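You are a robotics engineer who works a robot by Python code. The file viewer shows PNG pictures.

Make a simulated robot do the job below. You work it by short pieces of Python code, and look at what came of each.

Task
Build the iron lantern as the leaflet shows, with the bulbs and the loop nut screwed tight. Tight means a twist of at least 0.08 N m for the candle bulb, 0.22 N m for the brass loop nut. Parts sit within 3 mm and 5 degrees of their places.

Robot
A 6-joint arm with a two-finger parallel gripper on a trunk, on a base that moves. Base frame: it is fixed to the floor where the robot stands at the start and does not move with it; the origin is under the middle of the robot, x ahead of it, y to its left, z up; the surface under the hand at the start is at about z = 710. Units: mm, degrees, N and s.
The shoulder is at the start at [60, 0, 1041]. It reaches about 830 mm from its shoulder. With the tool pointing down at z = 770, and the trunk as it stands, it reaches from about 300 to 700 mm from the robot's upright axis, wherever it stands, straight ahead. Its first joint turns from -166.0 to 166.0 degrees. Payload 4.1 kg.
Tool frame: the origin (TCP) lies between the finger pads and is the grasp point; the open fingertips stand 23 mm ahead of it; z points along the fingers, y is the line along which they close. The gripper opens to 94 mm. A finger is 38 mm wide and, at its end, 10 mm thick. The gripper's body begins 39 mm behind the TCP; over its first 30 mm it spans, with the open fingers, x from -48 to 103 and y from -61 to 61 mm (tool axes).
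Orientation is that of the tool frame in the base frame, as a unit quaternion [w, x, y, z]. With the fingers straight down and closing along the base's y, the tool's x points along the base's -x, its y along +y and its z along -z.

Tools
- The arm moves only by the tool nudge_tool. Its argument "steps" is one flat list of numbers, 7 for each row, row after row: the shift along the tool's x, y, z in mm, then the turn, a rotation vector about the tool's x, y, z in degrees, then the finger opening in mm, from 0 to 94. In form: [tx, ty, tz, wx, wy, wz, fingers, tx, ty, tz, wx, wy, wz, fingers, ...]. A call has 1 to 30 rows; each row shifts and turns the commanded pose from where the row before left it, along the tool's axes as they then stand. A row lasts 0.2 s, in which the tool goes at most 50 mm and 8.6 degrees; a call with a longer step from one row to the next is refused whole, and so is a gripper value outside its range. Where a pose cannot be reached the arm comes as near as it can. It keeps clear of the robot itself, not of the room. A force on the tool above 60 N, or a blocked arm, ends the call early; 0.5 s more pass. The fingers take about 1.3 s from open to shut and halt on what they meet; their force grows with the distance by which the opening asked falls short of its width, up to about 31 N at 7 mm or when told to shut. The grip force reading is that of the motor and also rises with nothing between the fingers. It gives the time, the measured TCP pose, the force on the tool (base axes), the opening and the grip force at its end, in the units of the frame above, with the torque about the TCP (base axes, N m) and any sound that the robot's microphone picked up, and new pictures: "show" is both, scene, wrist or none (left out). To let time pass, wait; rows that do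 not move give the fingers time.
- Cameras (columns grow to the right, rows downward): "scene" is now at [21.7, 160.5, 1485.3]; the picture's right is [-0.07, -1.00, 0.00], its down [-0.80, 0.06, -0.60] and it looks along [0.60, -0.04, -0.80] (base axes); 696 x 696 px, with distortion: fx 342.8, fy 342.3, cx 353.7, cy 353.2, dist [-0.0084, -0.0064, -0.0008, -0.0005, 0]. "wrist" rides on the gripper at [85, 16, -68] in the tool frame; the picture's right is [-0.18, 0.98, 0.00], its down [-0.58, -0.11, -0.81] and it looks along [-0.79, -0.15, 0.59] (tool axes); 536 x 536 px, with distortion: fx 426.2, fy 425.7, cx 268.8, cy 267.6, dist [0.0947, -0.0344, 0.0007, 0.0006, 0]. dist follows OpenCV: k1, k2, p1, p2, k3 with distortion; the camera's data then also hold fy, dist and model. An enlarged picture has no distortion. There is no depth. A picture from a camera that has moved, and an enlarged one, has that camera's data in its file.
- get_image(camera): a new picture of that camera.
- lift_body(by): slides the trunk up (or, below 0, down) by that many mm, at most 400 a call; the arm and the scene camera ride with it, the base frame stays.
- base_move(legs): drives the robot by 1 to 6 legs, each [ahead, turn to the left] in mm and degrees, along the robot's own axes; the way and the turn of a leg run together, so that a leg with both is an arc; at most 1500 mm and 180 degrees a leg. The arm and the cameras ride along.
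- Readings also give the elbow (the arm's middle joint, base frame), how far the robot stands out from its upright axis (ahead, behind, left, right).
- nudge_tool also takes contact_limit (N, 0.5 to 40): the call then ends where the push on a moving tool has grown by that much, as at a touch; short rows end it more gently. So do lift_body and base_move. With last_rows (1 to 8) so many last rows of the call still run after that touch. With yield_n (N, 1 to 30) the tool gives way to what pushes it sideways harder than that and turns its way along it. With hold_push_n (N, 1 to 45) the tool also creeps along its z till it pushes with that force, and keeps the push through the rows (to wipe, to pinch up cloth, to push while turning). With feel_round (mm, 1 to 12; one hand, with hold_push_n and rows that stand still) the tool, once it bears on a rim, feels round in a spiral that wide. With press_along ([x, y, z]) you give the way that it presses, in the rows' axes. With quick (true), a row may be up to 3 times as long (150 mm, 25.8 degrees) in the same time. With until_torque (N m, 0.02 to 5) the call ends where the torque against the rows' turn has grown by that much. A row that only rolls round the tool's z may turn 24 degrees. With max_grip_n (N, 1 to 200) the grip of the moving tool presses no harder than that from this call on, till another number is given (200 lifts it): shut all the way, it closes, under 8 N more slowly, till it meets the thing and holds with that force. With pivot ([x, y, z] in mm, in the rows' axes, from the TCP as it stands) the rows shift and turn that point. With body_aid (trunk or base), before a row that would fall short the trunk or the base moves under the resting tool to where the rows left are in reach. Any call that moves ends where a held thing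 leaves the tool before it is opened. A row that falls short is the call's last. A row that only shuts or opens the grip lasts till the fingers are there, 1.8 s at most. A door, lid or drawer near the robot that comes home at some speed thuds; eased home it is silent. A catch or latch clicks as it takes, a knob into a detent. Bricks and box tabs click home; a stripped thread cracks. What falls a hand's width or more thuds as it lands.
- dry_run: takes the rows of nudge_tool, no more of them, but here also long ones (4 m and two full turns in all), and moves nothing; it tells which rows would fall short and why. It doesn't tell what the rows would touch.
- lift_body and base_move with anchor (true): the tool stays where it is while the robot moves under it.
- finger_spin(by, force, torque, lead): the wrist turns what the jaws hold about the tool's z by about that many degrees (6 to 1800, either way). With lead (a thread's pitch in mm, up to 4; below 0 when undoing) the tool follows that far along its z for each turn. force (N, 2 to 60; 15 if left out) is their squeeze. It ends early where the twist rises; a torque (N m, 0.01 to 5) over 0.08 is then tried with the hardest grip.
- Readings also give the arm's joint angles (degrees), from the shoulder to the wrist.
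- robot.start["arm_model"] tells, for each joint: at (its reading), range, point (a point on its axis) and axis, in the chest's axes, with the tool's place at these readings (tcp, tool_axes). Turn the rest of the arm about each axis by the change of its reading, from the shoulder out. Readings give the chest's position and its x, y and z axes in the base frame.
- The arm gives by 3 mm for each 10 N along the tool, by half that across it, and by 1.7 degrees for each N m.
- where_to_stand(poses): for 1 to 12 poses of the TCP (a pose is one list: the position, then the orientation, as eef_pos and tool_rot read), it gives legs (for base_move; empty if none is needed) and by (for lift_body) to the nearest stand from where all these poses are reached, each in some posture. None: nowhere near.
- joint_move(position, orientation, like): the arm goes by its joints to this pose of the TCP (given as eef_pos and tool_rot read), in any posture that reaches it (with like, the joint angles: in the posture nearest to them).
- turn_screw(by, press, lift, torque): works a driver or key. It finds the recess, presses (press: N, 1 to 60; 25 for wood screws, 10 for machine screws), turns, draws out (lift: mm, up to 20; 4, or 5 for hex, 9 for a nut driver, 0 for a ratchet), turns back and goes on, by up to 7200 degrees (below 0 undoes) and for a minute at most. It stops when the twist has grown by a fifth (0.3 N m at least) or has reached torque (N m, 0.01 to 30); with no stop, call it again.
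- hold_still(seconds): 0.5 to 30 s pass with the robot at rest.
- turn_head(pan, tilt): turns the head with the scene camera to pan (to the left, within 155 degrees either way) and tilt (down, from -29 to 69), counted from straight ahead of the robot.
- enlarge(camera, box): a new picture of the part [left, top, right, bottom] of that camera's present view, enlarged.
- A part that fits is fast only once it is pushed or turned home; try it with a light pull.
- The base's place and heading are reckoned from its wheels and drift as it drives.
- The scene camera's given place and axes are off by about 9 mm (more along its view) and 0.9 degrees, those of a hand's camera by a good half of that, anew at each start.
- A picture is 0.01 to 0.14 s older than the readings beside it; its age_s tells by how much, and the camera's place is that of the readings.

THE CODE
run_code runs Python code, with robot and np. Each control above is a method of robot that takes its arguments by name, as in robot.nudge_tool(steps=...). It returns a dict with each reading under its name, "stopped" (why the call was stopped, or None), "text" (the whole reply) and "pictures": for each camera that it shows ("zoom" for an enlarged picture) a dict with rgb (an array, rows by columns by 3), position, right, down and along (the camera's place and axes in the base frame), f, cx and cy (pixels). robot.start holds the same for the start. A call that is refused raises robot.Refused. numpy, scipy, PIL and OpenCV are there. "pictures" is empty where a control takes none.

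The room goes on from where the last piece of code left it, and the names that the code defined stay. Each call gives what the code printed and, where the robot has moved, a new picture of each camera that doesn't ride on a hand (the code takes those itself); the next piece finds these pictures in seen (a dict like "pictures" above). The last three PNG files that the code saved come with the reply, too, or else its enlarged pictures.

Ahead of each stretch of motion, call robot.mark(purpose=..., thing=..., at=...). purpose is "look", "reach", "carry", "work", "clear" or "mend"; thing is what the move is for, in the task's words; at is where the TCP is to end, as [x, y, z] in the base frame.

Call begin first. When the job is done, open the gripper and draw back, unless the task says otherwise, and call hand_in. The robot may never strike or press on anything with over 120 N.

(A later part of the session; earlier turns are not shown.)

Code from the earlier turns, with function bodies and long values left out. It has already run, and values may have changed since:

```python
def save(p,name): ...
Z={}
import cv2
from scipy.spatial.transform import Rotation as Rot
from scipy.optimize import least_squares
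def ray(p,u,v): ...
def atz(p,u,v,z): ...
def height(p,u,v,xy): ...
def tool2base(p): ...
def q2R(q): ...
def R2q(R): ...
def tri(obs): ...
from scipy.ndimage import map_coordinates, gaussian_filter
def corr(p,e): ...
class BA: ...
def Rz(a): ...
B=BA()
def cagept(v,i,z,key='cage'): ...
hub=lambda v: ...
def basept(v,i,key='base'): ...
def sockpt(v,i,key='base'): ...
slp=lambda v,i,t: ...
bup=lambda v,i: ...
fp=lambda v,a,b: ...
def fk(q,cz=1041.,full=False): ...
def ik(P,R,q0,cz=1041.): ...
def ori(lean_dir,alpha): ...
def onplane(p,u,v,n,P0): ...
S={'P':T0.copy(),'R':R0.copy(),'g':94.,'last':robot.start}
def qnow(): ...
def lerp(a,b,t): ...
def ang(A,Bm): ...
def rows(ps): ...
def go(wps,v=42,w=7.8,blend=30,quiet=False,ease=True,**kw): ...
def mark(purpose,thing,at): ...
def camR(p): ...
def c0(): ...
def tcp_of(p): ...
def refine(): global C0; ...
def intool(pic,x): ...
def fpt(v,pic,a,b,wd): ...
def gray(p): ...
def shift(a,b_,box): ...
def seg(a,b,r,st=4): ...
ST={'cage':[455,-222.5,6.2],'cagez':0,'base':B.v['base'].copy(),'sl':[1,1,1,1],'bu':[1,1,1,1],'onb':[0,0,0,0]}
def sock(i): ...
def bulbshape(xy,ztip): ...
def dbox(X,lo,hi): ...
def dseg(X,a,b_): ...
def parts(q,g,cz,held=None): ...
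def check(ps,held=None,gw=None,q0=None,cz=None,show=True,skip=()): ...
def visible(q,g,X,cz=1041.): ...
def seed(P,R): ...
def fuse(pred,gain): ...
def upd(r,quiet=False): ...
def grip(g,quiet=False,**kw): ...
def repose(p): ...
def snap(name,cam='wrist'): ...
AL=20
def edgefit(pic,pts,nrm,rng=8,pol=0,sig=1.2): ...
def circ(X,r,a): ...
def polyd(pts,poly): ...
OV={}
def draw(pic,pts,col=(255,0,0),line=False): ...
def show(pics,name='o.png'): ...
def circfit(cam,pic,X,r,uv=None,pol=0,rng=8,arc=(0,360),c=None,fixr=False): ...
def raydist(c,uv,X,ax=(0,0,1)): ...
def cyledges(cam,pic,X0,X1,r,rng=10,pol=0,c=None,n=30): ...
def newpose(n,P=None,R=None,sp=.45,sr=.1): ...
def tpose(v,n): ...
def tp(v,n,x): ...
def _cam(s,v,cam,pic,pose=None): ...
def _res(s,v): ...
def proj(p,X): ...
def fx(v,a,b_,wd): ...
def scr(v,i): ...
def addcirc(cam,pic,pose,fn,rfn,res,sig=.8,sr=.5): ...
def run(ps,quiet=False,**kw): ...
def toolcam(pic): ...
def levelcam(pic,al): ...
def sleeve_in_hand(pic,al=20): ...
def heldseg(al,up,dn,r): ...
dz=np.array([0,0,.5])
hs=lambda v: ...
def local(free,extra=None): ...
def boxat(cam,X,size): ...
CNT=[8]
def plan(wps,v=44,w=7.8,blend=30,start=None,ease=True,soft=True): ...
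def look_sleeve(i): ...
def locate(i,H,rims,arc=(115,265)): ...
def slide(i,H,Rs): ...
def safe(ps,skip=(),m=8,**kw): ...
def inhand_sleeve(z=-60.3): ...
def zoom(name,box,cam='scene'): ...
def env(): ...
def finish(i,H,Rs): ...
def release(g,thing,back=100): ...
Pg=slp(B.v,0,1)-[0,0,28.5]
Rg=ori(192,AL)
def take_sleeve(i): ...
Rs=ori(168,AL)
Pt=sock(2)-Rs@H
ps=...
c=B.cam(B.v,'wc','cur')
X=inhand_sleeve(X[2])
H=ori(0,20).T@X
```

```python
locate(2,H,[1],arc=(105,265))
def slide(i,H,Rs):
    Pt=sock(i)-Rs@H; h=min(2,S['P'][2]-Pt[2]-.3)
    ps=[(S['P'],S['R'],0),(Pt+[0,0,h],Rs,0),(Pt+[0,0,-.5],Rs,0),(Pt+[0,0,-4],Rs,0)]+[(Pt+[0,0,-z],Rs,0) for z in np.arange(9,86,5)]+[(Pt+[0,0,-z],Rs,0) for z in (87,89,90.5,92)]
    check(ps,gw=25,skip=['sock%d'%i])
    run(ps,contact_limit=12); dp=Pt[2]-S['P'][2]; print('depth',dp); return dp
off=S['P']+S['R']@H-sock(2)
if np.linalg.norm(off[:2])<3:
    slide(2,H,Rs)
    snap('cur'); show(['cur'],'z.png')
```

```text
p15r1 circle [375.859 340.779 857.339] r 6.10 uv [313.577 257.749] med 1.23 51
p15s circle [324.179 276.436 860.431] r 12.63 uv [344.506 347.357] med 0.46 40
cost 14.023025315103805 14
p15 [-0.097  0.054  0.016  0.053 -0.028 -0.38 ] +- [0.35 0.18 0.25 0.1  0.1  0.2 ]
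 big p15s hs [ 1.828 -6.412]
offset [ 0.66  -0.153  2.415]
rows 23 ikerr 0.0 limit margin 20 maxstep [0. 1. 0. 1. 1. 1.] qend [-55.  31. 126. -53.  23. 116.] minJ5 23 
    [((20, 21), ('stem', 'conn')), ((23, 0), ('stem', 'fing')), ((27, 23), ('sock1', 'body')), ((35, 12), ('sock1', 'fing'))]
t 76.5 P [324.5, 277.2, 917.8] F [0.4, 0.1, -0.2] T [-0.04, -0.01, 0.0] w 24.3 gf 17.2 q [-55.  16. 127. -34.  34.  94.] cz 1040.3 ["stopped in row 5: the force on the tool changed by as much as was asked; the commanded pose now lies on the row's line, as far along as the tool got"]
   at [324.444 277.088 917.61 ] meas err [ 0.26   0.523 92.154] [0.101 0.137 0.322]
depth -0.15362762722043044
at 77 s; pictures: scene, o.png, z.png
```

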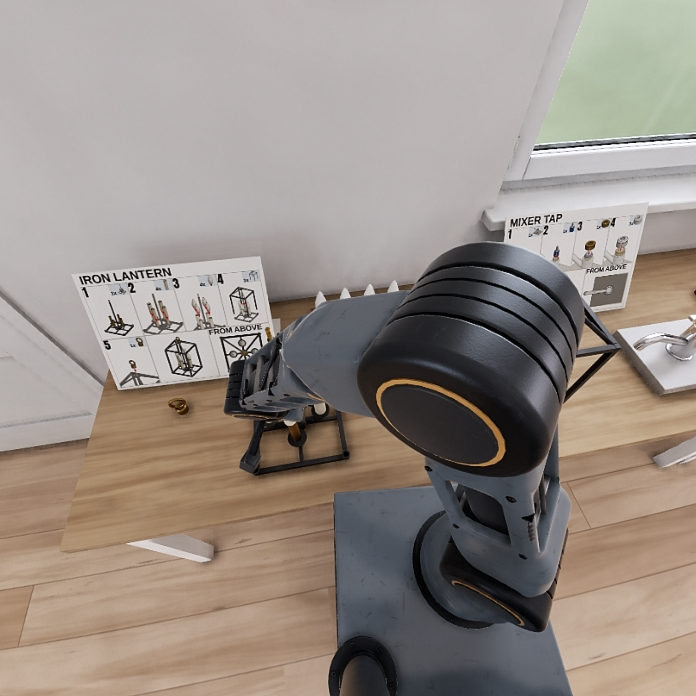

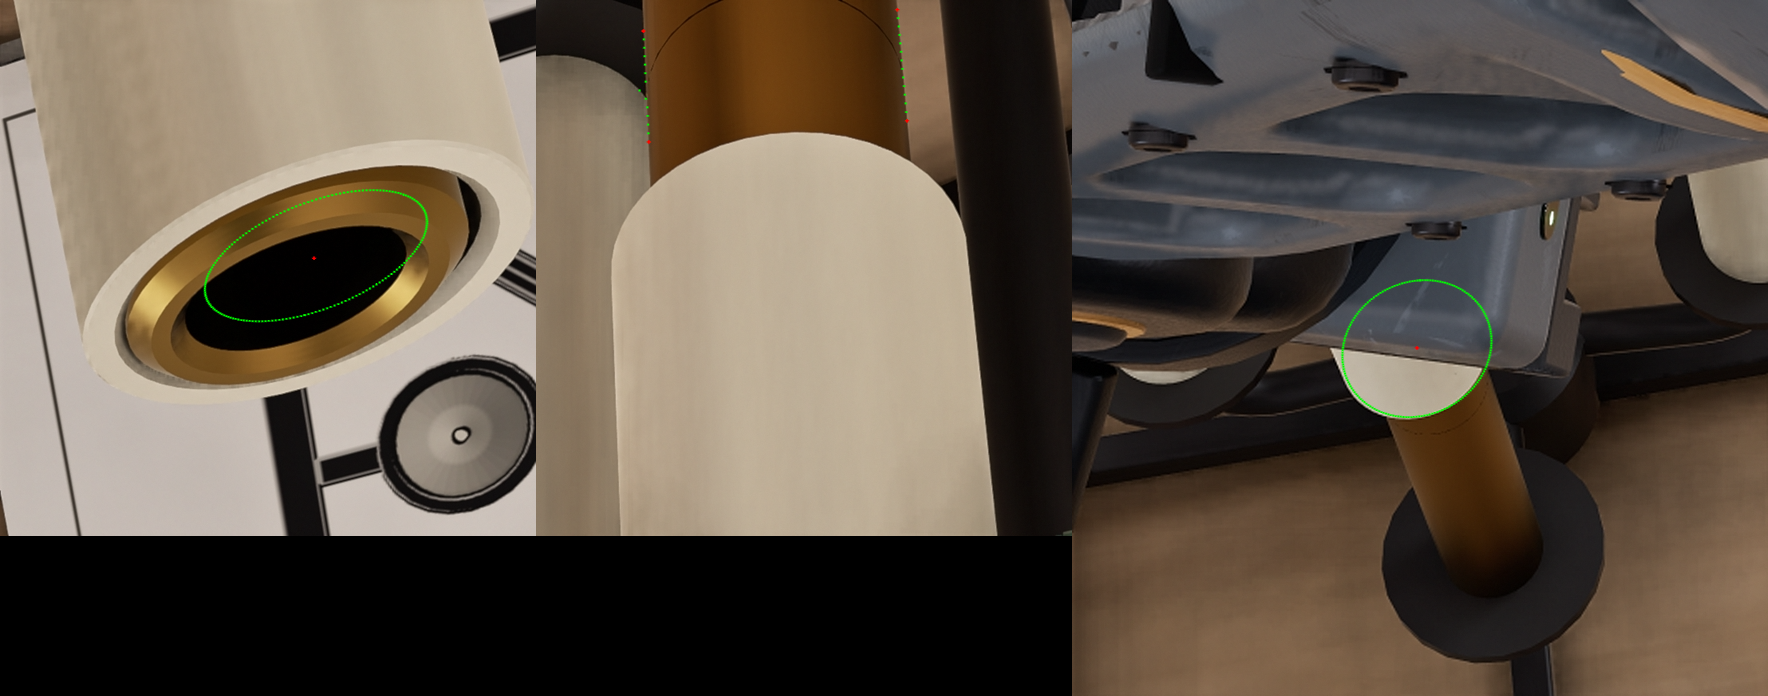

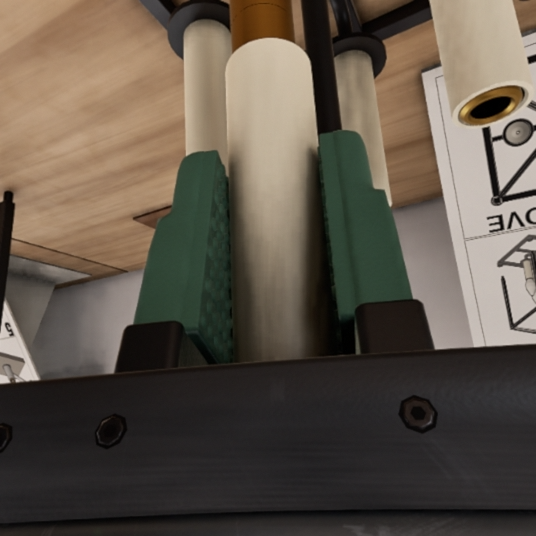

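```python
B.obs=[o for o in B.obs if not o[1].startswith('p15')]
def darkblob(pic,uv,thr=22):
    g=gaussian_filter(Z[pic]['rgb'].astype(float).max(2),1); n,lab,st,cen=cv2.connectedComponentsWithStats((g<thr).astype(np.uint8))
    k=min([k for k in range(1,n) if st[k,4]>300],key=lambda k:np.linalg.norm(cen[k]-uv)); return cen[k]
n='p16'; CNT[0]=17; newpose(n,sp=.7); L=local([n])
zoom('p16r',boxat('wrist',sock(1),95),'wrist'); c=B.cam(B.v,'wc','p16r',n)
rr=circfit('wc','p16r',sock(1)-dz,6.1,uv=darkblob('p16r',proj(c,sock(1))),pol=1,rng=6,c=c,fixr=True); L.see('wc','p16r',lambda v:sockpt(v,1)-dz,rr[2],2,'k',n)
zoom('p16d',[170,0,400,230],'wrist'); c=B.cam(B.v,'wc','p16d',n)
for uv in cyledges('wc','p16d',sock(2)-[0,0,22],sock(2)-[0,0,10],9.5,rng=8,c=c,n=14): L.see('wc','p16d',lambda v,c,uv=uv:raydist(c,uv,sockpt(v,2))-v['rsock'][0],0,.15,'*sil',n)
L.solve(); B.v[n]=L.v[n]; S['P'],S['R']=tpose(B.v,n)
zoom('ih',[205,0,335,130],'wrist'); c=levelcam('ih',20); rh=circfit('wc','ih',[-3,.1,-59.6],12.6,pol=-1,rng=20,arc=(-85,70),c=c)
X2=c['position']+(rh[0]-c['position'])*12.6/rh[1]; print('foot in hand',X2); H2=ori(0,20).T@X2
print('foot offset',S['P']+S['R']@H2-sock(2),'tcp offset',S['P']-sock(2))
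zoom('p16s',boxat('scene',sock(2),60)); rr=circfit('sc','p16s',S['P']+S['R']@H2,12.63,pol=-1,rng=10,arc=(120,245),fixr=True); print('scene foot',rr[0]-sock(2))
show(['p16r','p16d','ih']); show(['p16s'],'z.png')
```

```text
p16r circle [378.378 340.151 857.339] r 6.10 uv [279.903 286.228] med 0.61 60
cost 1.7845020827089657 12
p16 [-1.131  0.283 -0.404 -0.007  0.026  0.045] +- [0.32 0.15 0.23 0.1  0.1  0.1 ]
ih circle [ -2.557  -0.012 -59.6  ] r 12.43 uv [258.998 292.902] med 0.25 60
foot in hand [ -4.003   0.159 -60.841]
foot offset [ 2.255  0.152 -1.486] tcp offset [-1.46   1.015 59.367]
p16s circle [326.779 277.805 856.353] r 12.63 uv [340.479 344.473] med 0.25 60
scene foot [ 2.006  1.449 -1.486]
at 77 s; pictures: o.png, z.png
```

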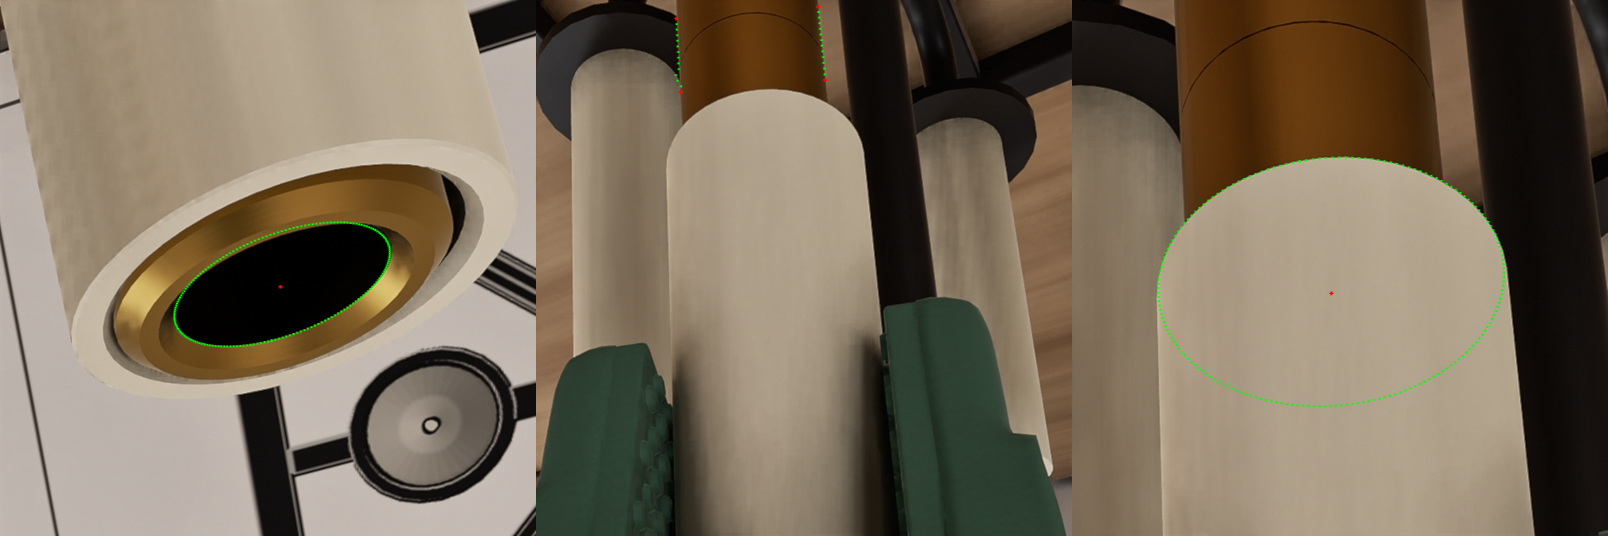

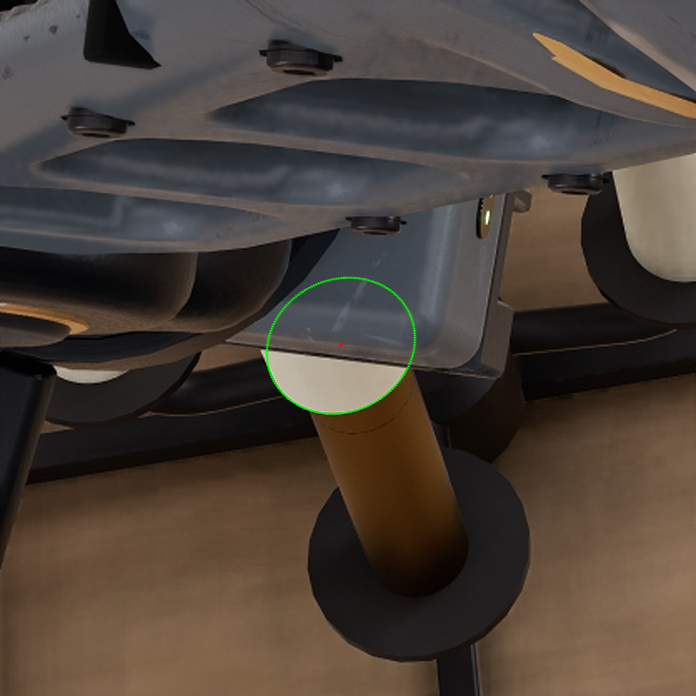

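```python
zoom('ih2',[190,0,370,180],'wrist'); zoom('ih3',[190,180,370,360],'wrist')
c=levelcam('ih2',20); e=cyledges('wc','ih2',[-3.8,.1,-56],[-2,.1,-22],12.6,rng=5,c=c,n=40)
x=least_squares(lambda x:[raydist(c,uv,np.array([x[0],x[1],0]),[x[2],x[3],1])-12.6 for uv in e],np.zeros(4)).x; print('now: axis at TCP',x[:2],'tilt',np.degrees(x[2:]),'at foot',x[:2]-59.6*x[2:])
c=levelcam('p15d',20); e0=cyledges('wc','p15d',[-.6,.1,-56],[-.6,.1,-32],12.6,rng=5,c=c,n=40)
x0=least_squares(lambda x:[raydist(c,uv,np.array([x[0],x[1],0]),[x[2],x[3],1])-12.6 for uv in e0],np.zeros(4)).x; print('before: axis at TCP',x0[:2],'tilt',np.degrees(x0[2:]),'at foot',x0[:2]-59.6*x0[2:])
c=levelcam('ih',20); a=np.radians(np.linspace(-85,70,60)); pp=proj(c,circ(rh[0],rh[1],a)); nn=pp-rh[2]; nn/=np.linalg.norm(nn,axis=1)[:,None]; ee,_=edgefit('ih',pp,nn,4,-1)
A=np.radians(np.linspace(0,360,181))
for tl_ in (0,2,3,4,5):
    Rt=Rot.from_euler('y',tl_,degrees=True).as_matrix()
    f=least_squares(lambda x:polyd(ee,proj(c,x+circ([0,0,0],12.6,A)@Rt.T)),X2); print(tl_,f.x,np.sqrt(np.mean(f.fun**2)))
show(['ih2','ih3'])
```

```text
now: axis at TCP [-0.601  0.064] tilt [1.652 0.12 ] at foot [-2.319 -0.061]
before: axis at TCP [-0.294  0.07 ] tilt [0.122 0.004] at foot [-0.421  0.065]
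0 [ -3.771   0.121 -60.606] 0.46038129546910966
2 [ -2.857  -0.009 -59.318] 0.17895711618241608
3 [ -2.381  -0.076 -58.658] 0.16773844922351058
4 [ -1.905  -0.143 -58.002] 0.2618118997196902
5 [ -1.413  -0.211 -57.333] 0.3779160469827655
at 77 s; pictures: o.png
```

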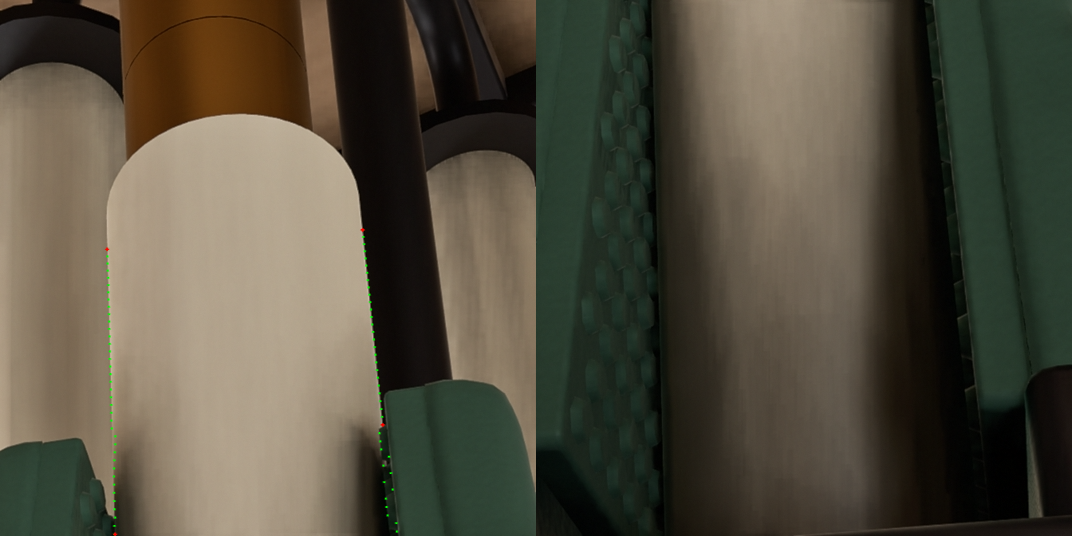

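```python
H=ori(0,20).T@np.array([-2.75,0,-59.2]); Rs=ori(168,17.9); Pt=sock(2)-Rs@H
mark('mend','candle sleeve',Pt+[0,0,2])
go([(S['P']+[0,0,2],S['R'],0),(Pt+[0,-.2,2],Rs,0)],v=2.5,blend=1,ease=False)
def sleeve_off(i,j,H):
    n='p%d'%CNT[0]; CNT[0]+=1; newpose(n,sp=.7); L=local([n])
    zoom('qr',boxat('wrist',sock(j),95),'wrist'); c=B.cam(B.v,'wc','qr',n)
    rr=circfit('wc','qr',sock(j)-dz,6.1,uv=darkblob('qr',proj(c,sock(j))),pol=1,rng=6,c=c,fixr=True); L.see('wc','qr',lambda v:sockpt(v,j)-dz,rr[2],2,'k',n)
    zoom('qd',[205,0,335,130],'wrist'); c=B.cam(B.v,'wc','qd',n)
    for uv in cyledges('wc','qd',sock(i)-[0,0,22],sock(i)-[0,0,8],9.5,rng=12,c=c,n=14): L.see('wc','qd',lambda v,c,uv=uv:raydist(c,uv,sockpt(v,i))-v['rsock'][0],0,.1,'*sil',n)
    L.solve(); B.v[n]=L.v[n]; S['P'],S['R']=tpose(B.v,n); print('foot offset',S['P']+S['R']@H-sock(i))
    zoom('qs',boxat('scene',sock(i),60)); rr=circfit('sc','qs',S['P']+S['R']@H,12.63,pol=-1,rng=10,arc=(120,245),fixr=True); print('scene foot',rr[0]-sock(i)); show(['qr','qd','qs'])
sleeve_off(2,1,H)
```

```text
t 77.4 P [325.0, 277.1, 918.7] F [0.0, -0.2, 0.7] T [-0.02, 0.01, -0.02] w 24.3 gf 17.8 q [-54.  16. 126. -30.  34.  90.] cz 1040.5 []
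   at [324.575 277.075 918.827] meas err [ 0.614  1.331 -0.455] [-0.134 -0.103  0.323]
qr circle [376.79  339.79  857.339] r 6.10 uv [271.422 270.423] med 0.78 60
cost 1.2717647495656985 12
p17 [-0.314  0.449  0.004  0.005  0.002  0.058] +- [0.28 0.15 0.22 0.1  0.1  0.1 ]
foot offset [0.117 0.972 1.732]
qs circle [325.005 277.597 859.571] r 12.63 uv [338.109 345.363] med 0.01 60
scene foot [0.232 1.241 1.732]
at 77 s; pictures: scene, o.png
```

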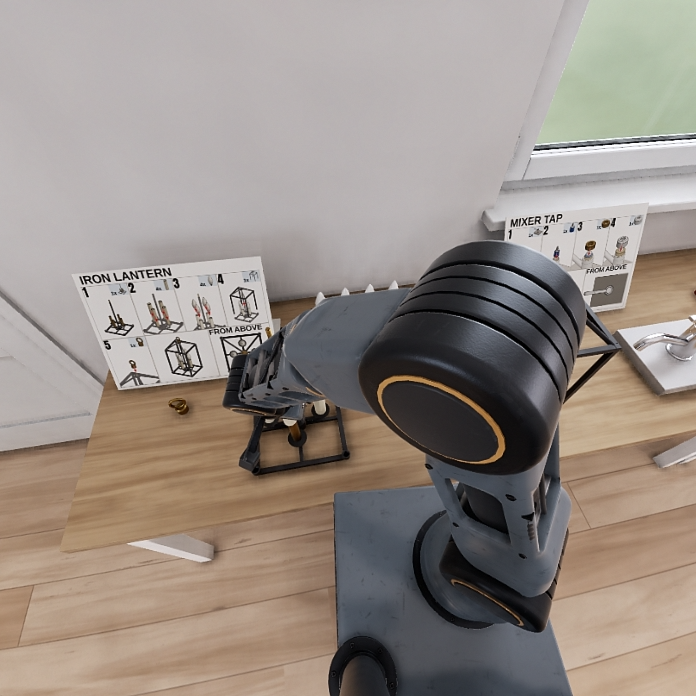

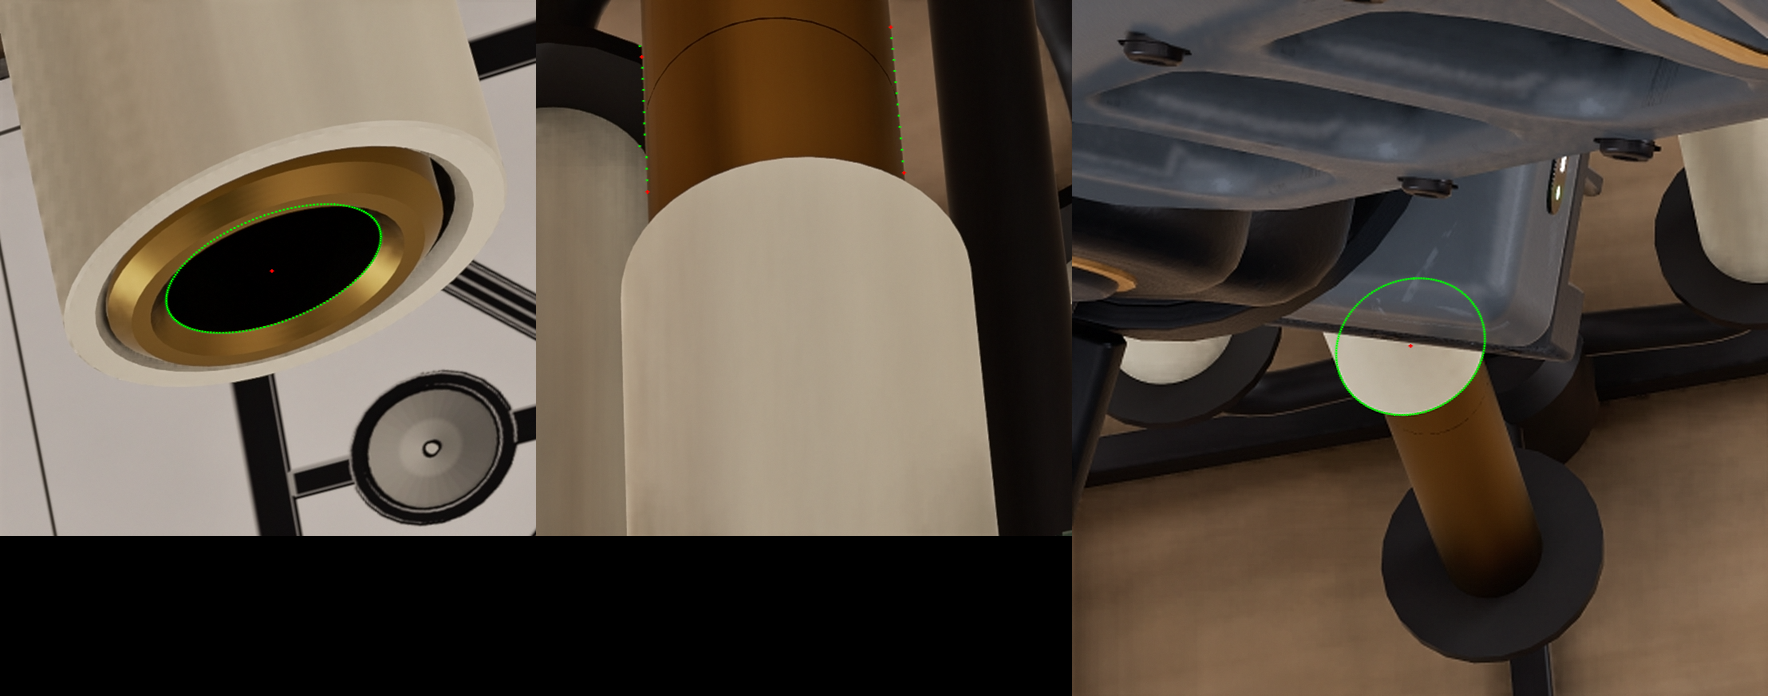

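```python
mark('carry','candle sleeve',Pt+[0,0,-89.5])
Pq=Pt+[0,-.15,0]
run([(S['P'],S['R'],0)]+[(Pq+[0,0,z],Rs,0) for z in (1.5,.7,-.5,-2,-4,-7,-10)],contact_limit=5); print('depth',Pt[2]-S['P'][2])
snap('cur'); zoom('qd',[205,0,335,130],'wrist'); show(['cur','qd'])
```

```text
t 79.2 P [325.2, 275.4, 907.2] F [2.3, 0.9, 0.1] T [0.04, -0.08, 0.02] w 24.3 gf 18.2 q [-54.  18. 126. -32.  32.  93.] cz 1040.5 []
   at [324.702 275.763 907.174] meas err [ 0.825 -0.939  0.124] [-0.086 -0.294 -0.135]
depth 9.925836181920545
at 79 s; pictures: scene, o.png
```

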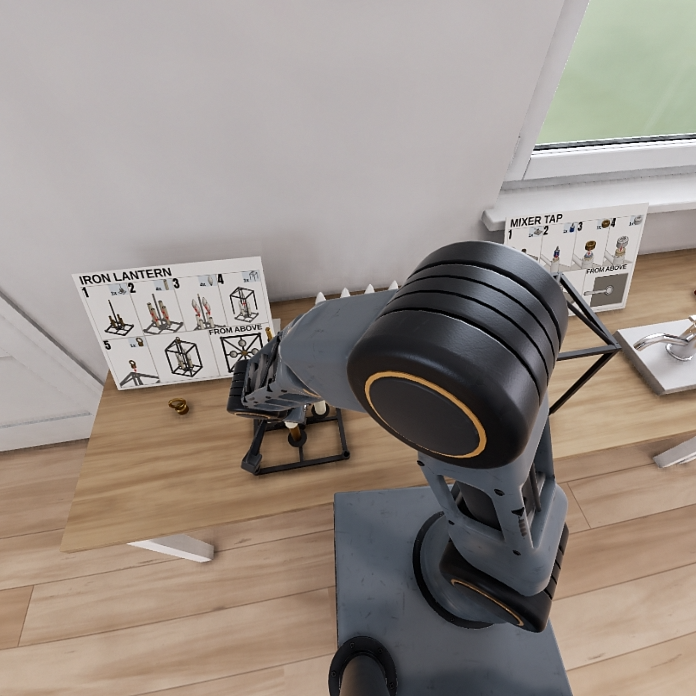

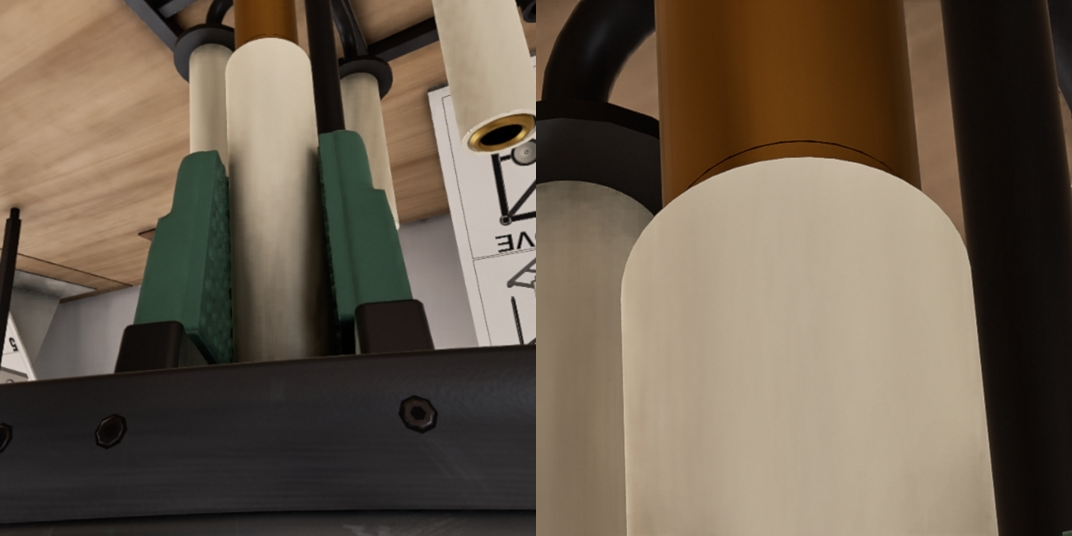

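```python
finish(2,H,Rs); snap('cur'); show(['cur'])
```

```text
t 83.6 P [325.8, 275.1, 827.5] F [3.9, 0.5, 7.2] T [-0.11, 0.14, -0.01] w 24.3 gf 18.2 q [-54.  31. 126. -47.  23. 110.] cz 1040.6 []
   at [325.545 275.879 827.255] meas err [ 0.504 -0.054  2.535] [-0.055  0.18  -0.075]
depth 89.84490749416511
at 84 s; pictures: scene, o.png
```

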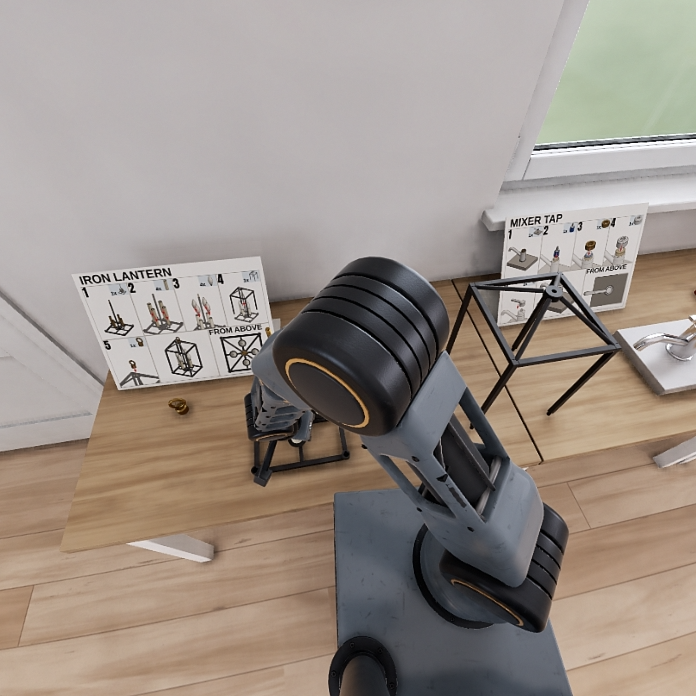

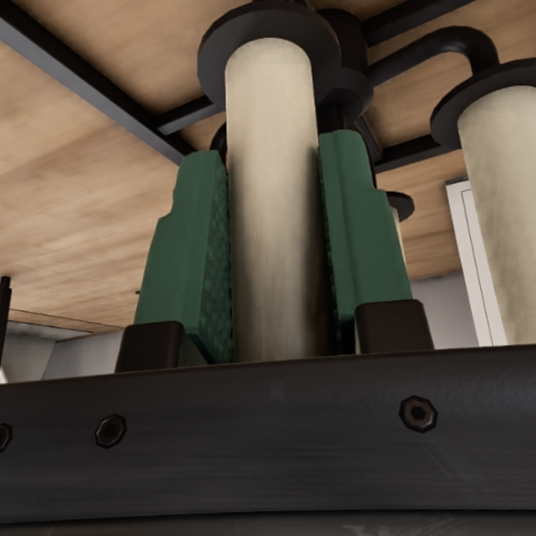

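```python
B.solve(['sc','wc','zt','base','bdim','bu0','bu1','bu2','bu3','butip'])
def prof(c,uv,xy):
    o,d=ray(c,*uv); t=((np.array(xy)-o[:2])@d[:2])/(d[:2]@d[:2]); X=o+t*d; return np.round([X[2],np.linalg.norm(X[:2]-xy)],1)
c=B.cam(B.v,'wc','w4','p4')
for uv in [(481,238),(488,205),(493,165),(484,122),(462,87)]: print('b2',prof(c,uv,B.v['bu2']))
c=B.cam(B.v,'wc','w4s','p4')
for uv in [(324,489),(345,432),(362,365),(369,305),(366,255),(352,215)]: print('b3',prof(c,uv,B.v['bu3']))
zt=B.v['zt'][0]; tip=zt+B.v['butip'][0]; print(tip)
PROF=[(0,2),(12,7.5),(27,13),(45,17),(57,17.3),(70,14),(85,9)]
for pic,cam,pose,i in [('bulb','sc',None,1),('w4','wc','p4',2),('w4','wc','p4',3)]:
    c=B.cam(B.v,cam,pic,pose)
    for d_,r_ in PROF: draw(pic,proj(c,circ([*B.v['bu%d'%i],tip-d_],r_,np.linspace(0,6.28,50))),(255,0,0),True)
show(['bulb','w4'])
for al in (22,25,28,32):
    for i in range(4):
        P=np.r_[B.v['bu%d'%i],tip-40]; R=ori(188,al); q,e=ik(P,R,[-np.degrees(np.arctan2(P[1],P[0]-60)),80,40,0,40,0]); print(al,i,np.round(q),round(e,1))
```

```text
cost 48.21034981004641 361
sc [-8.572 -2.214  3.708 -1.088 -0.423 -0.091  0.046] +- [0.85 0.8  1.67 0.06 0.06 0.05 0.22]
wc [-3.625 -3.027  1.775 -0.334  0.375 -0.192 -0.073] +- [0.16 0.4  0.47 0.08 0.07 0.05 0.19]
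zt [708.673] +- [1.25]
base [382.882 282.658   6.387] +- [0.29 0.34 0.08]
bdim [ 22.47   58.066 149.166 361.713] +- [1.35 0.13 1.25 1.54]
bu0 [730.96  219.758] +- [1.31 0.79]
bu1 [741.196 148.37 ] +- [1.04 0.59]
bu2 [751.42   76.713] +- [1.03 0.55]
bu3 [760.914   5.536] +- [1.17 0.43]
butip [103.758] +- [1.35]
b2 [806.2   6.2]
b2 [791.5  11.5]
b2 [773.1  16.7]
b2 [750.4  16.8]
b2 [727.8  10.9]
b3 [812.2   2.3]
b3 [799.3   8.2]
b3 [783.7  13.7]
b3 [769.1  16.8]
b3 [756.   17.4]
b3 [744.7  15.2]
812.4305868364819
22 0 [-19.  86.  25.  -6.  47.  14.] 0.0
22 1 [-13.  81.  36.  -3.  41.   6.] 0.0
22 2 [-6. 80. 37.  1. 41. -3.] 0.0
22 3 [  0.  83.  32.   5.  44. -11.] 0.0
25 0 [-19.  82.  34.  -7.  40.  16.] 0.0
25 1 [-13.  78.  42.  -4.  35.   7.] 0.0
25 2 [-6. 78. 43.  1. 34. -3.] 0.0
25 3 [  0.  80.  39.   6.  37. -12.] 0.0
28 0 [-19.  79.  40. -10.  33.  18.] 0.0
28 1 [-13.  76.  47.  -5.  29.   8.] 0.0
28 2 [-6. 76. 48.  2. 29. -3.] 0.0
28 3 [  1.  77.  44.   8.  31. -14.] 0.0
32 0 [-20.  77.  46. -14.  26.  23.] 0.0
32 1 [-13.  74.  52.  -7.  22.  11.] 0.0
32 2 [-6. 74. 53.  3. 21. -4.] 0.0
32 3 [  1.  75.  50.  11.  24. -18.] 0.0
at 84 s; pictures: o.png
```

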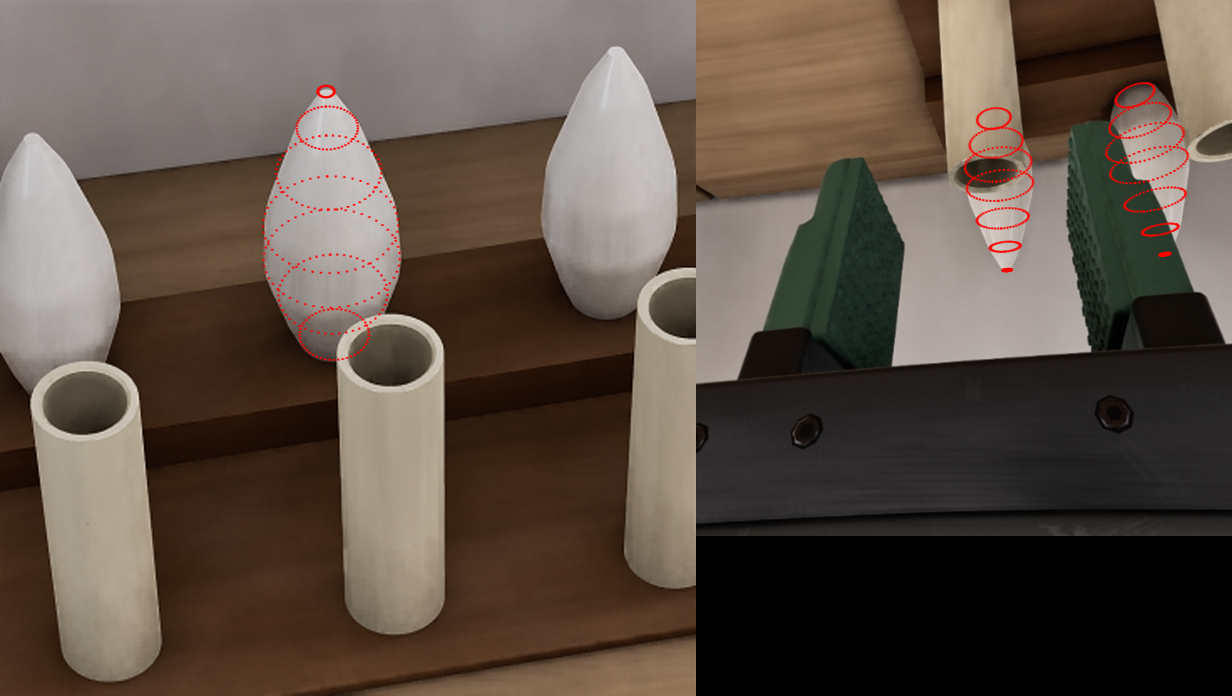

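```python
ST['base']=B.v['base'].copy()
def bulbshape(xy,ztip): return np.array([[*xy,ztip-d,r] for d,r in [(3,3.5),(13,8),(21,10.5),(29,13.5),(43,16.8),(56,17.4),(68,15)]])
def scan(i,al,Wz,cz=1041.,onb=(1,1,1,1)):
    ST['onb']=list(onb); ST['onb'][i]=0; E=env(); E.pop('sock%d'%i); X=np.vstack(list(E.values())); nm=sum([[k]*len(v) for k,v in E.items()],[]); ST['onb']=[0]*4
    rad=ST['base'][2]+90*i; Wp=sock(i)+[0,0,33]; out=[]
    ths=np.arange(-80,81,10); ths=ths if i in (0,2) else ths[::-1]; q=None
    for th in ths:
        R=ori(rad+th,al); P=Wp-R@[0,0,Wz]; q,e=ik(P,R,seed(P,R) if q is None else q,cz); D,_,_=parts(q,44,cz); d=D(X[:,:3]); k=min(d,key=lambda k:(d[k]-X[:,3]).min()); j=(d[k]-X[:,3]).argmin()
        out.append('%d:(%d|%d,%d,%d) %s-%s %d'%(th,q[2],q[3],q[4],q[5],nm[j],k,(d[k]-X[:,3]).min()))
    print('sock',i,'al',al,'\n  '+'\n  '.join('  '.join(out[k:k+4]) for k in range(0,len(out),4)))
for i in range(4): scan(i,30,14)
```

```text
sock 0 al 30 
  -80:(104|43,45,-112) lbulb3-body 5  -70:(100|39,51,-118) stem-fing 12  -60:(96|35,57,-123) stem-fing 10  -50:(92|31,62,-128) stem-fing 12
  -40:(87|28,67,-134) stem-fing 17  -30:(83|24,72,-139) stem-fing 23  -20:(80|20,76,-145) lbulb3-fing 23  -10:(76|16,80,-152) lbulb3-fing 23
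  0:(73|12,83,-158) lbulb3-fing 25  10:(71|8,85,-165) lbulb1-fing 23  20:(70|4,87,-172) lbulb1-fing 23  30:(69|0,87,-179) stem-fing 23
  40:(70|-3,87,-186) stem-fing 17  50:(71|-7,86,-193) stem-fing 12  60:(73|-11,84,-200) stem-fing 10  70:(76|-15,81,-206) stem-fing 12
  80:(79|-19,77,-213) lbulb1-body 5
sock 1 al 30 
  80:(114|-52,33,104) lbulb2-body 5  70:(111|-48,39,110) stem-fing 12  60:(107|-43,45,115) stem-fing 10  50:(103|-39,51,120) stem-fing 12
  40:(99|-35,57,125) stem-fing 17  30:(95|-31,62,130) stem-fing 23  20:(91|-27,67,136) lbulb2-fing 23  10:(87|-23,71,141) lbulb2-fing 23
  0:(83|-19,75,147) lbulb2-fing 25  -10:(80|-16,79,153) lbulb0-fing 23  -20:(77|-12,82,160) lbulb0-fing 23  -30:(76|-7,84,166) stem-fing 23
  -40:(74|-3,85,173) stem-fing 17  -50:(74|0,85,180) stem-fing 12  -60:(75|4,85,187) stem-fing 10  -70:(76|8,83,194) stem-fing 12
  -80:(78|12,81,200) lbulb0-body 5
sock 2 al 30 
  -80:(108|-25,63,146) lbulb1-body 5  -70:(111|-29,59,141) stem-fing 12  -60:(115|-33,55,137) stem-fing 10  -50:(118|-38,50,132) stem-fing 12
  -40:(122|-43,46,128) stem-fing 17  -30:(125|-49,41,124) stem-fing 23  -20:(129|-55,35,120) lbulb1-fing 23  -10:(132|-61,30,117) lbulb1-fing 23
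  0:(135|-68,24,113) lbulb1-fing 25  10:(137|-77,18,111) lbulb3-fing 23  20:(139|-88,12,111) lbulb3-fing 23  30:(140|-106,6,117) stem-fing 23
  40:(140|-183,2,183) stem-fing 17  50:(140|-254,6,243) stem-fing 12  60:(139|-272,12,249) stem-fing 10  70:(137|-283,18,248) stem-fing 12
  80:(134|-291,24,246) lbulb3-body 5
sock 3 al 30 
  80:(98|15,71,-157) lbulb0-body 5  70:(101|19,68,-152) stem-fing 12  60:(104|23,65,-146) stem-fing 10  50:(107|28,61,-141) stem-fing 12
  40:(110|32,57,-136) stem-fing 17  30:(114|37,52,-132) stem-fing 23  20:(117|41,48,-127) lbulb0-fing 23  10:(121|47,42,-123) lbulb0-fing 23
  0:(125|52,37,-119) lbulb0-fing 25  -10:(128|58,31,-115) lbulb2-fing 23  -20:(131|65,26,-111) lbulb2-fing 23  -30:(133|72,20,-108) stem-fing 23
  -40:(135|80,14,-105) stem-fing 17  -50:(136|92,7,-106) stem-fing 12  -60:(137|137,2,-140) stem-fing 10  -70:(137|258,5,-249) stem-fing 12
  -80:(136|274,11,-254) lbulb2-body 5
at 84 s; pictures: none, as the robot has not moved
```

```python
release(38,'candle sleeve')
AB=30; WZ=np.array([0,0,14.])
def bulbW(i): return np.r_[B.v['bu%d'%i],B.v['zt'][0]+B.v['butip'][0]-56]
Rg=ori(184,AB); Pg=bulbW(3)-Rg@WZ
ps=plan([(S['P']+[-18,3,95],S['R'],42),([335,180,945],ori(195,18),50),([520,70,930],ori(188,24),58),(Pg-Rg[:,2]*130,Rg,58),(Pg-Rg[:,2]*30,Rg,58)],blend=40,v=40)
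safe(ps,skip=['sock2','bu3']); print(robot.dry_run(steps=sum(rows(ps+[(Pg,Rg,50)]),[]))['text'])
```

```text
rows 22 ikerr 0.0 limit margin 7 maxstep [ 8.  7.  9.  8.  4. 21.] qend [ 0. 68. 60.  6. 22. -9.] minJ5 17 
    [((13, 22), ('bu2', 'fing')), ((17, 0), ('stem', 'conn')), ((24, 0), ('stem', 'fing')), ((27, 0), ('sock1', 'body'))]
every row is in reach
at 85 s; pictures: scene
```

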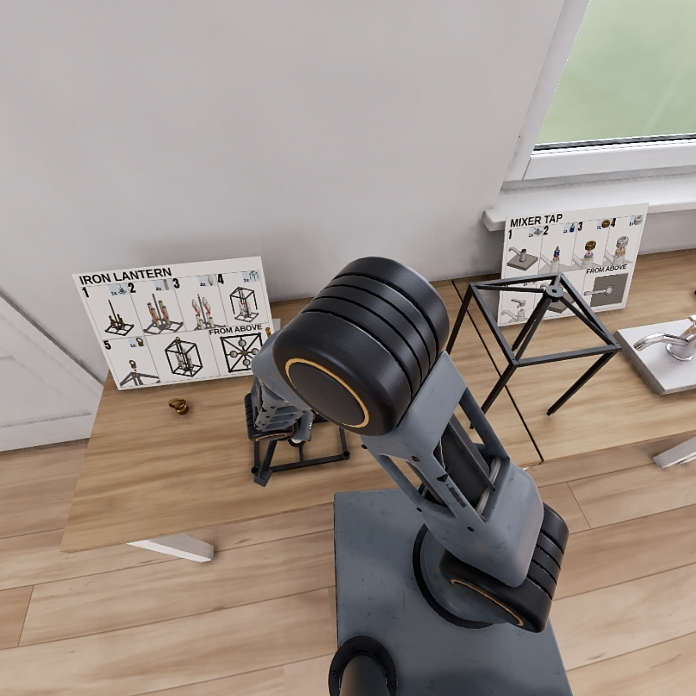

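```python
mark('reach','candle bulb',Pg); run(ps)
n='p%d'%CNT[0]; CNT[0]+=1; newpose(n); nb=n; snap('cur'); zoom('b3a',[130,20,450,340],'wrist')
PROF=[(0,2.2),(13,8.1),(29,13.6),(43,16.8),(56.5,17.4),(68,15.2),(85,10)]
c=B.cam(B.v,'wc','b3a',n)
for d_,r_ in PROF: draw('b3a',proj(c,circ([*B.v['bu3'],tip-d_],r_,np.linspace(0,6.28,30))),(255,0,0),True)
show(['cur','b3a']); zoom('s9',[255,325,375,445]); print(shift('s7','s9',[420,280,490,350]),shift('s7','s9',[50,5,130,110])); zoom('lant',[225,320,385,480]); save(Z['lant'],'z.png')
```

```text
t 89.7 P [739.4, 3.7, 792.0] F [-0.2, 0.1, -0.4] T [0.02, 0.02, -0.01] w 56.6 gf 0.0 q [ 0. 68. 60.  6. 22. -9.] cz 1040.5 []
   at [739.106   3.589 792.017] meas err [ 0.163 -0.485 -2.963] [ 0.028 -0.059  0.007]
(array([-0.09 ,  0.202], dtype=float32), 0.9964579343795776) (array([-0.415,  1.097], dtype=float32), 0.949330747127533)
at 90 s; pictures: scene, o.png, z.png
```

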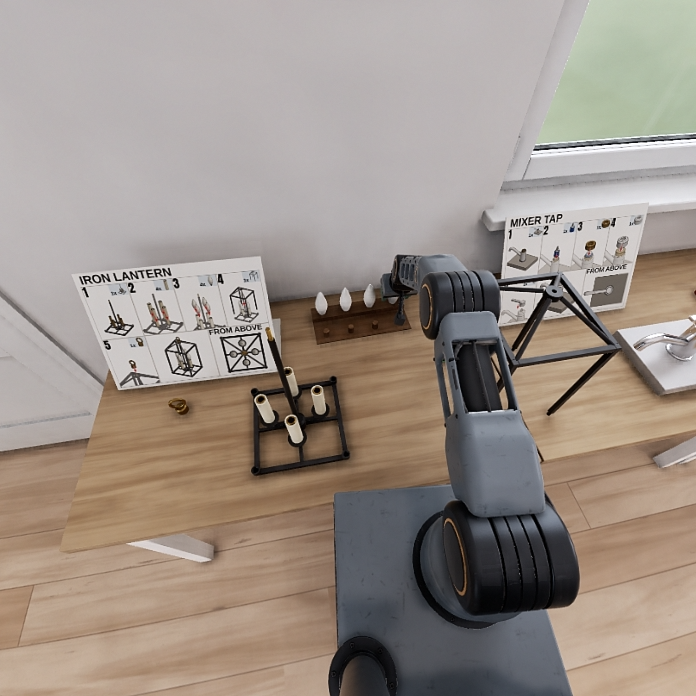

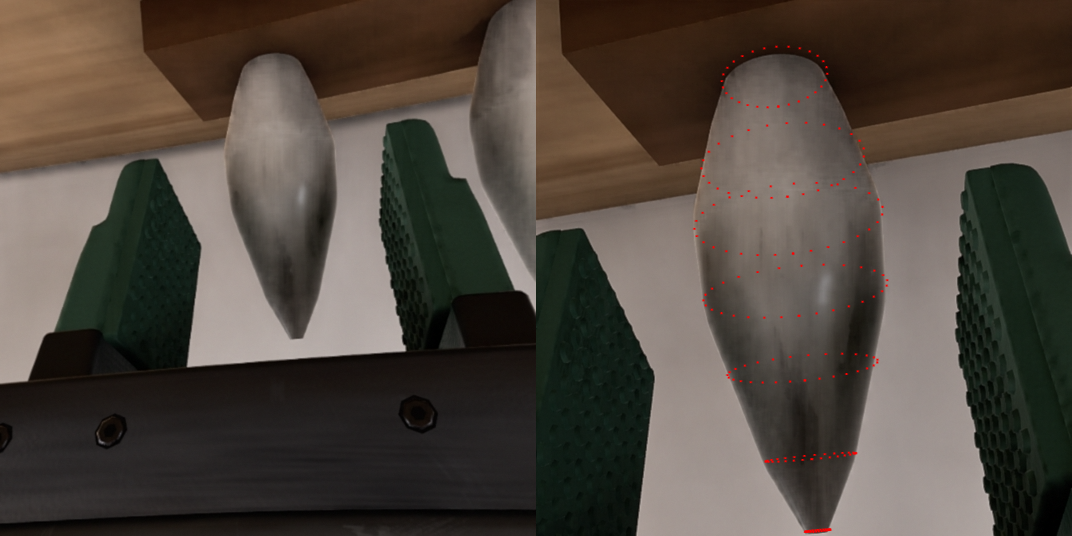

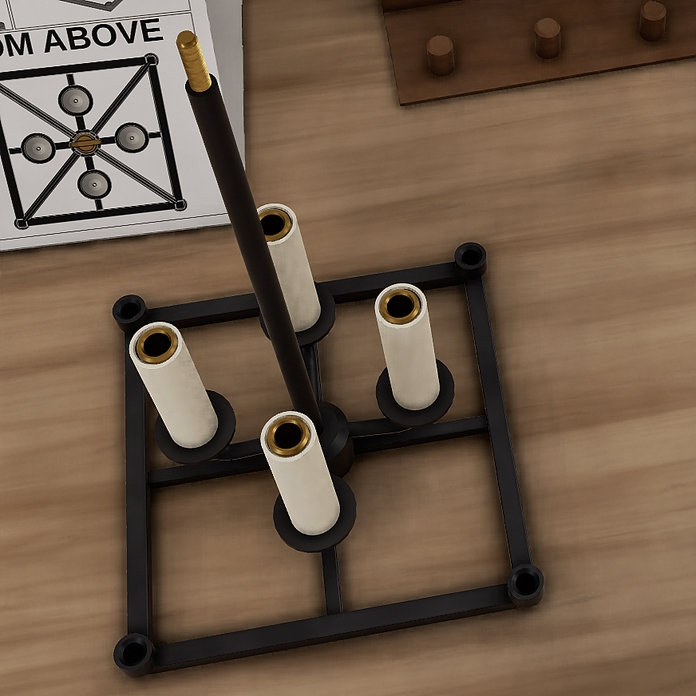

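```python
def bulb_edges(pic,c,T,ax,ds,rng=8,pol=0):
    "silhouette points; T tip, ax unit vector foot->tip, ds distances under the tip"
    v=c['position']-T; v-=ax*(v@ax); D=np.linalg.norm(v); v/=D; u=np.cross(ax,v); out=[]
    for s_ in (1,-1):
        r=np.interp(ds,*np.array(PROF).T)[:,None]; pp=proj(c,T-ds[:,None]*ax+r*(v*r/D+s_*u*np.sqrt(1-(r/D)**2)))
        nn=proj(c,T+s_*u)-proj(c,T); nn/=np.linalg.norm(nn); e,st=edgefit(pic,pp,[nn]*len(pp),rng,pol); draw(pic,e,(0,255,0),True); out.append(e)
    return out
def axdist(c,uvs,T,ax):
    x=(uvs[:,0]-c['cx'])/c['f']; y=(uvs[:,1]-c['cy'])/c['f']; d=x[:,None]*c['right']+y[:,None]*c['down']+c['along']; o=c['position']-T
    dp=d-np.outer(d@ax,ax); op=o-ax*(o@ax); t=-(dp@op)/(dp*dp).sum(1); X=o+t[:,None]*d; h=X@ax
    return -h,np.linalg.norm(X-np.outer(h,ax),axis=1)
OV.pop('b3a',None); T=np.r_[B.v['bu3'],tip]; ez=np.array([0,0,1.])
e=bulb_edges('b3a',c,T,ez,np.arange(1,84,2.))
ds=np.arange(1,84,3.); rr_=[np.interp(ds,*axdist(c,x,T,ez)) for x in e]
print(np.c_[ds,(rr_[0]+rr_[1])/2,(rr_[0]-rr_[1])/2].T); print(np.cross(ez,c['position']-T))
show(['b3a'])
```

```text
[[ 1.     4.     7.    10.    13.    16.    19.    22.    25.    28.    31.    34.    37.    40.    43.    46.    49.    52.    55.    58.    61.    64.
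  67.    70.    73.    76.    79.    82.   ]
 [ 2.588  4.049  5.51   6.961  8.212  9.155 10.03  10.949 11.845 12.763 13.652 14.564 15.43  16.105 16.488 16.52  16.618 16.806 16.928 16.891 16.387 16.089
  15.201 14.298 13.515 12.679 11.681 10.538]
 [ 0.287  0.232  0.222  0.245  0.245  0.245  0.223  0.222  0.2    0.222  0.178  0.202  0.181  0.237  0.266  0.209  0.131  0.142  0.131  0.176  0.152  0.213
   0.235  0.29   0.247  0.257  0.2    0.218]]
[  -3.058 -129.862    0.   ]
at 90 s; pictures: o.png
```

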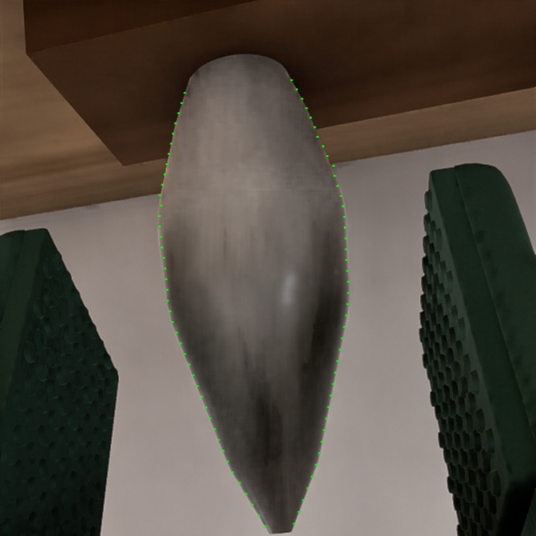

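```python
PROF=[(0,2.1),(12,7.95),(40,16.3),(57,17.0),(73,13.5),(83,10)]
Pg=bulbW(3)+[0,-.2,0]-Rg@WZ
go([(Pg,Rg,44)],v=16)
def bulb_fit(pic,c,T0_,rng=8,dmin=24,tilt=True):
    x=np.r_[T0_,0,0]; axf=lambda x:np.array([x[3],x[4],1])/np.linalg.norm([x[3],x[4],1]); Tf=lambda x:x[:3]-56*ez+56*axf(x)
    for rg in (rng,3):
        OV.pop(pic,None); e=np.vstack(bulb_edges(pic,c,Tf(x),axf(x),np.arange(dmin,81,1.5),rg))
        def f(x):
            d_,r_=axdist(c,e,Tf(x),axf(x)); return np.r_[r_-np.interp(d_,*np.array(PROF).T),x[3:]*(3 if tilt else 1000),(x[:3]-T0_)*.05]
        r=least_squares(f,x,loss='cauchy',f_scale=.1); x=r.x
    print(pic,'widest at',x[:3]-56*ez,'tilt',np.degrees(x[3:]),'med %.2f'%np.median(abs(r.fun))); return x[:3]-56*ez,axf(x)
zoom('b3b',[110,20,450,360],'wrist'); c=levelcam('b3b',AB); WL=ori(0,AB)@WZ; print(WL); bulb_fit('b3b',c,WL+56*ez); snap('cur'); show(['cur','b3b'])
```

```text
t 90.9 P [753.4, 4.2, 768.2] F [-0.6, 0.4, 0.6] T [0.02, 0.0, 0.02] w 44.7 gf 0.1 q [ 0. 75. 51.  5. 24. -8.] cz 1040.5 []
   at [753.712   4.783 768.487] meas err [-0.365 -0.108 -0.113] [0.052 0.085 0.064]
[ -7.      0.    -12.124]
b3b widest at [ -6.588   0.273 -12.594] tilt [ 3.973 -0.463] med 0.08
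at 91 s; pictures: scene, o.png
```

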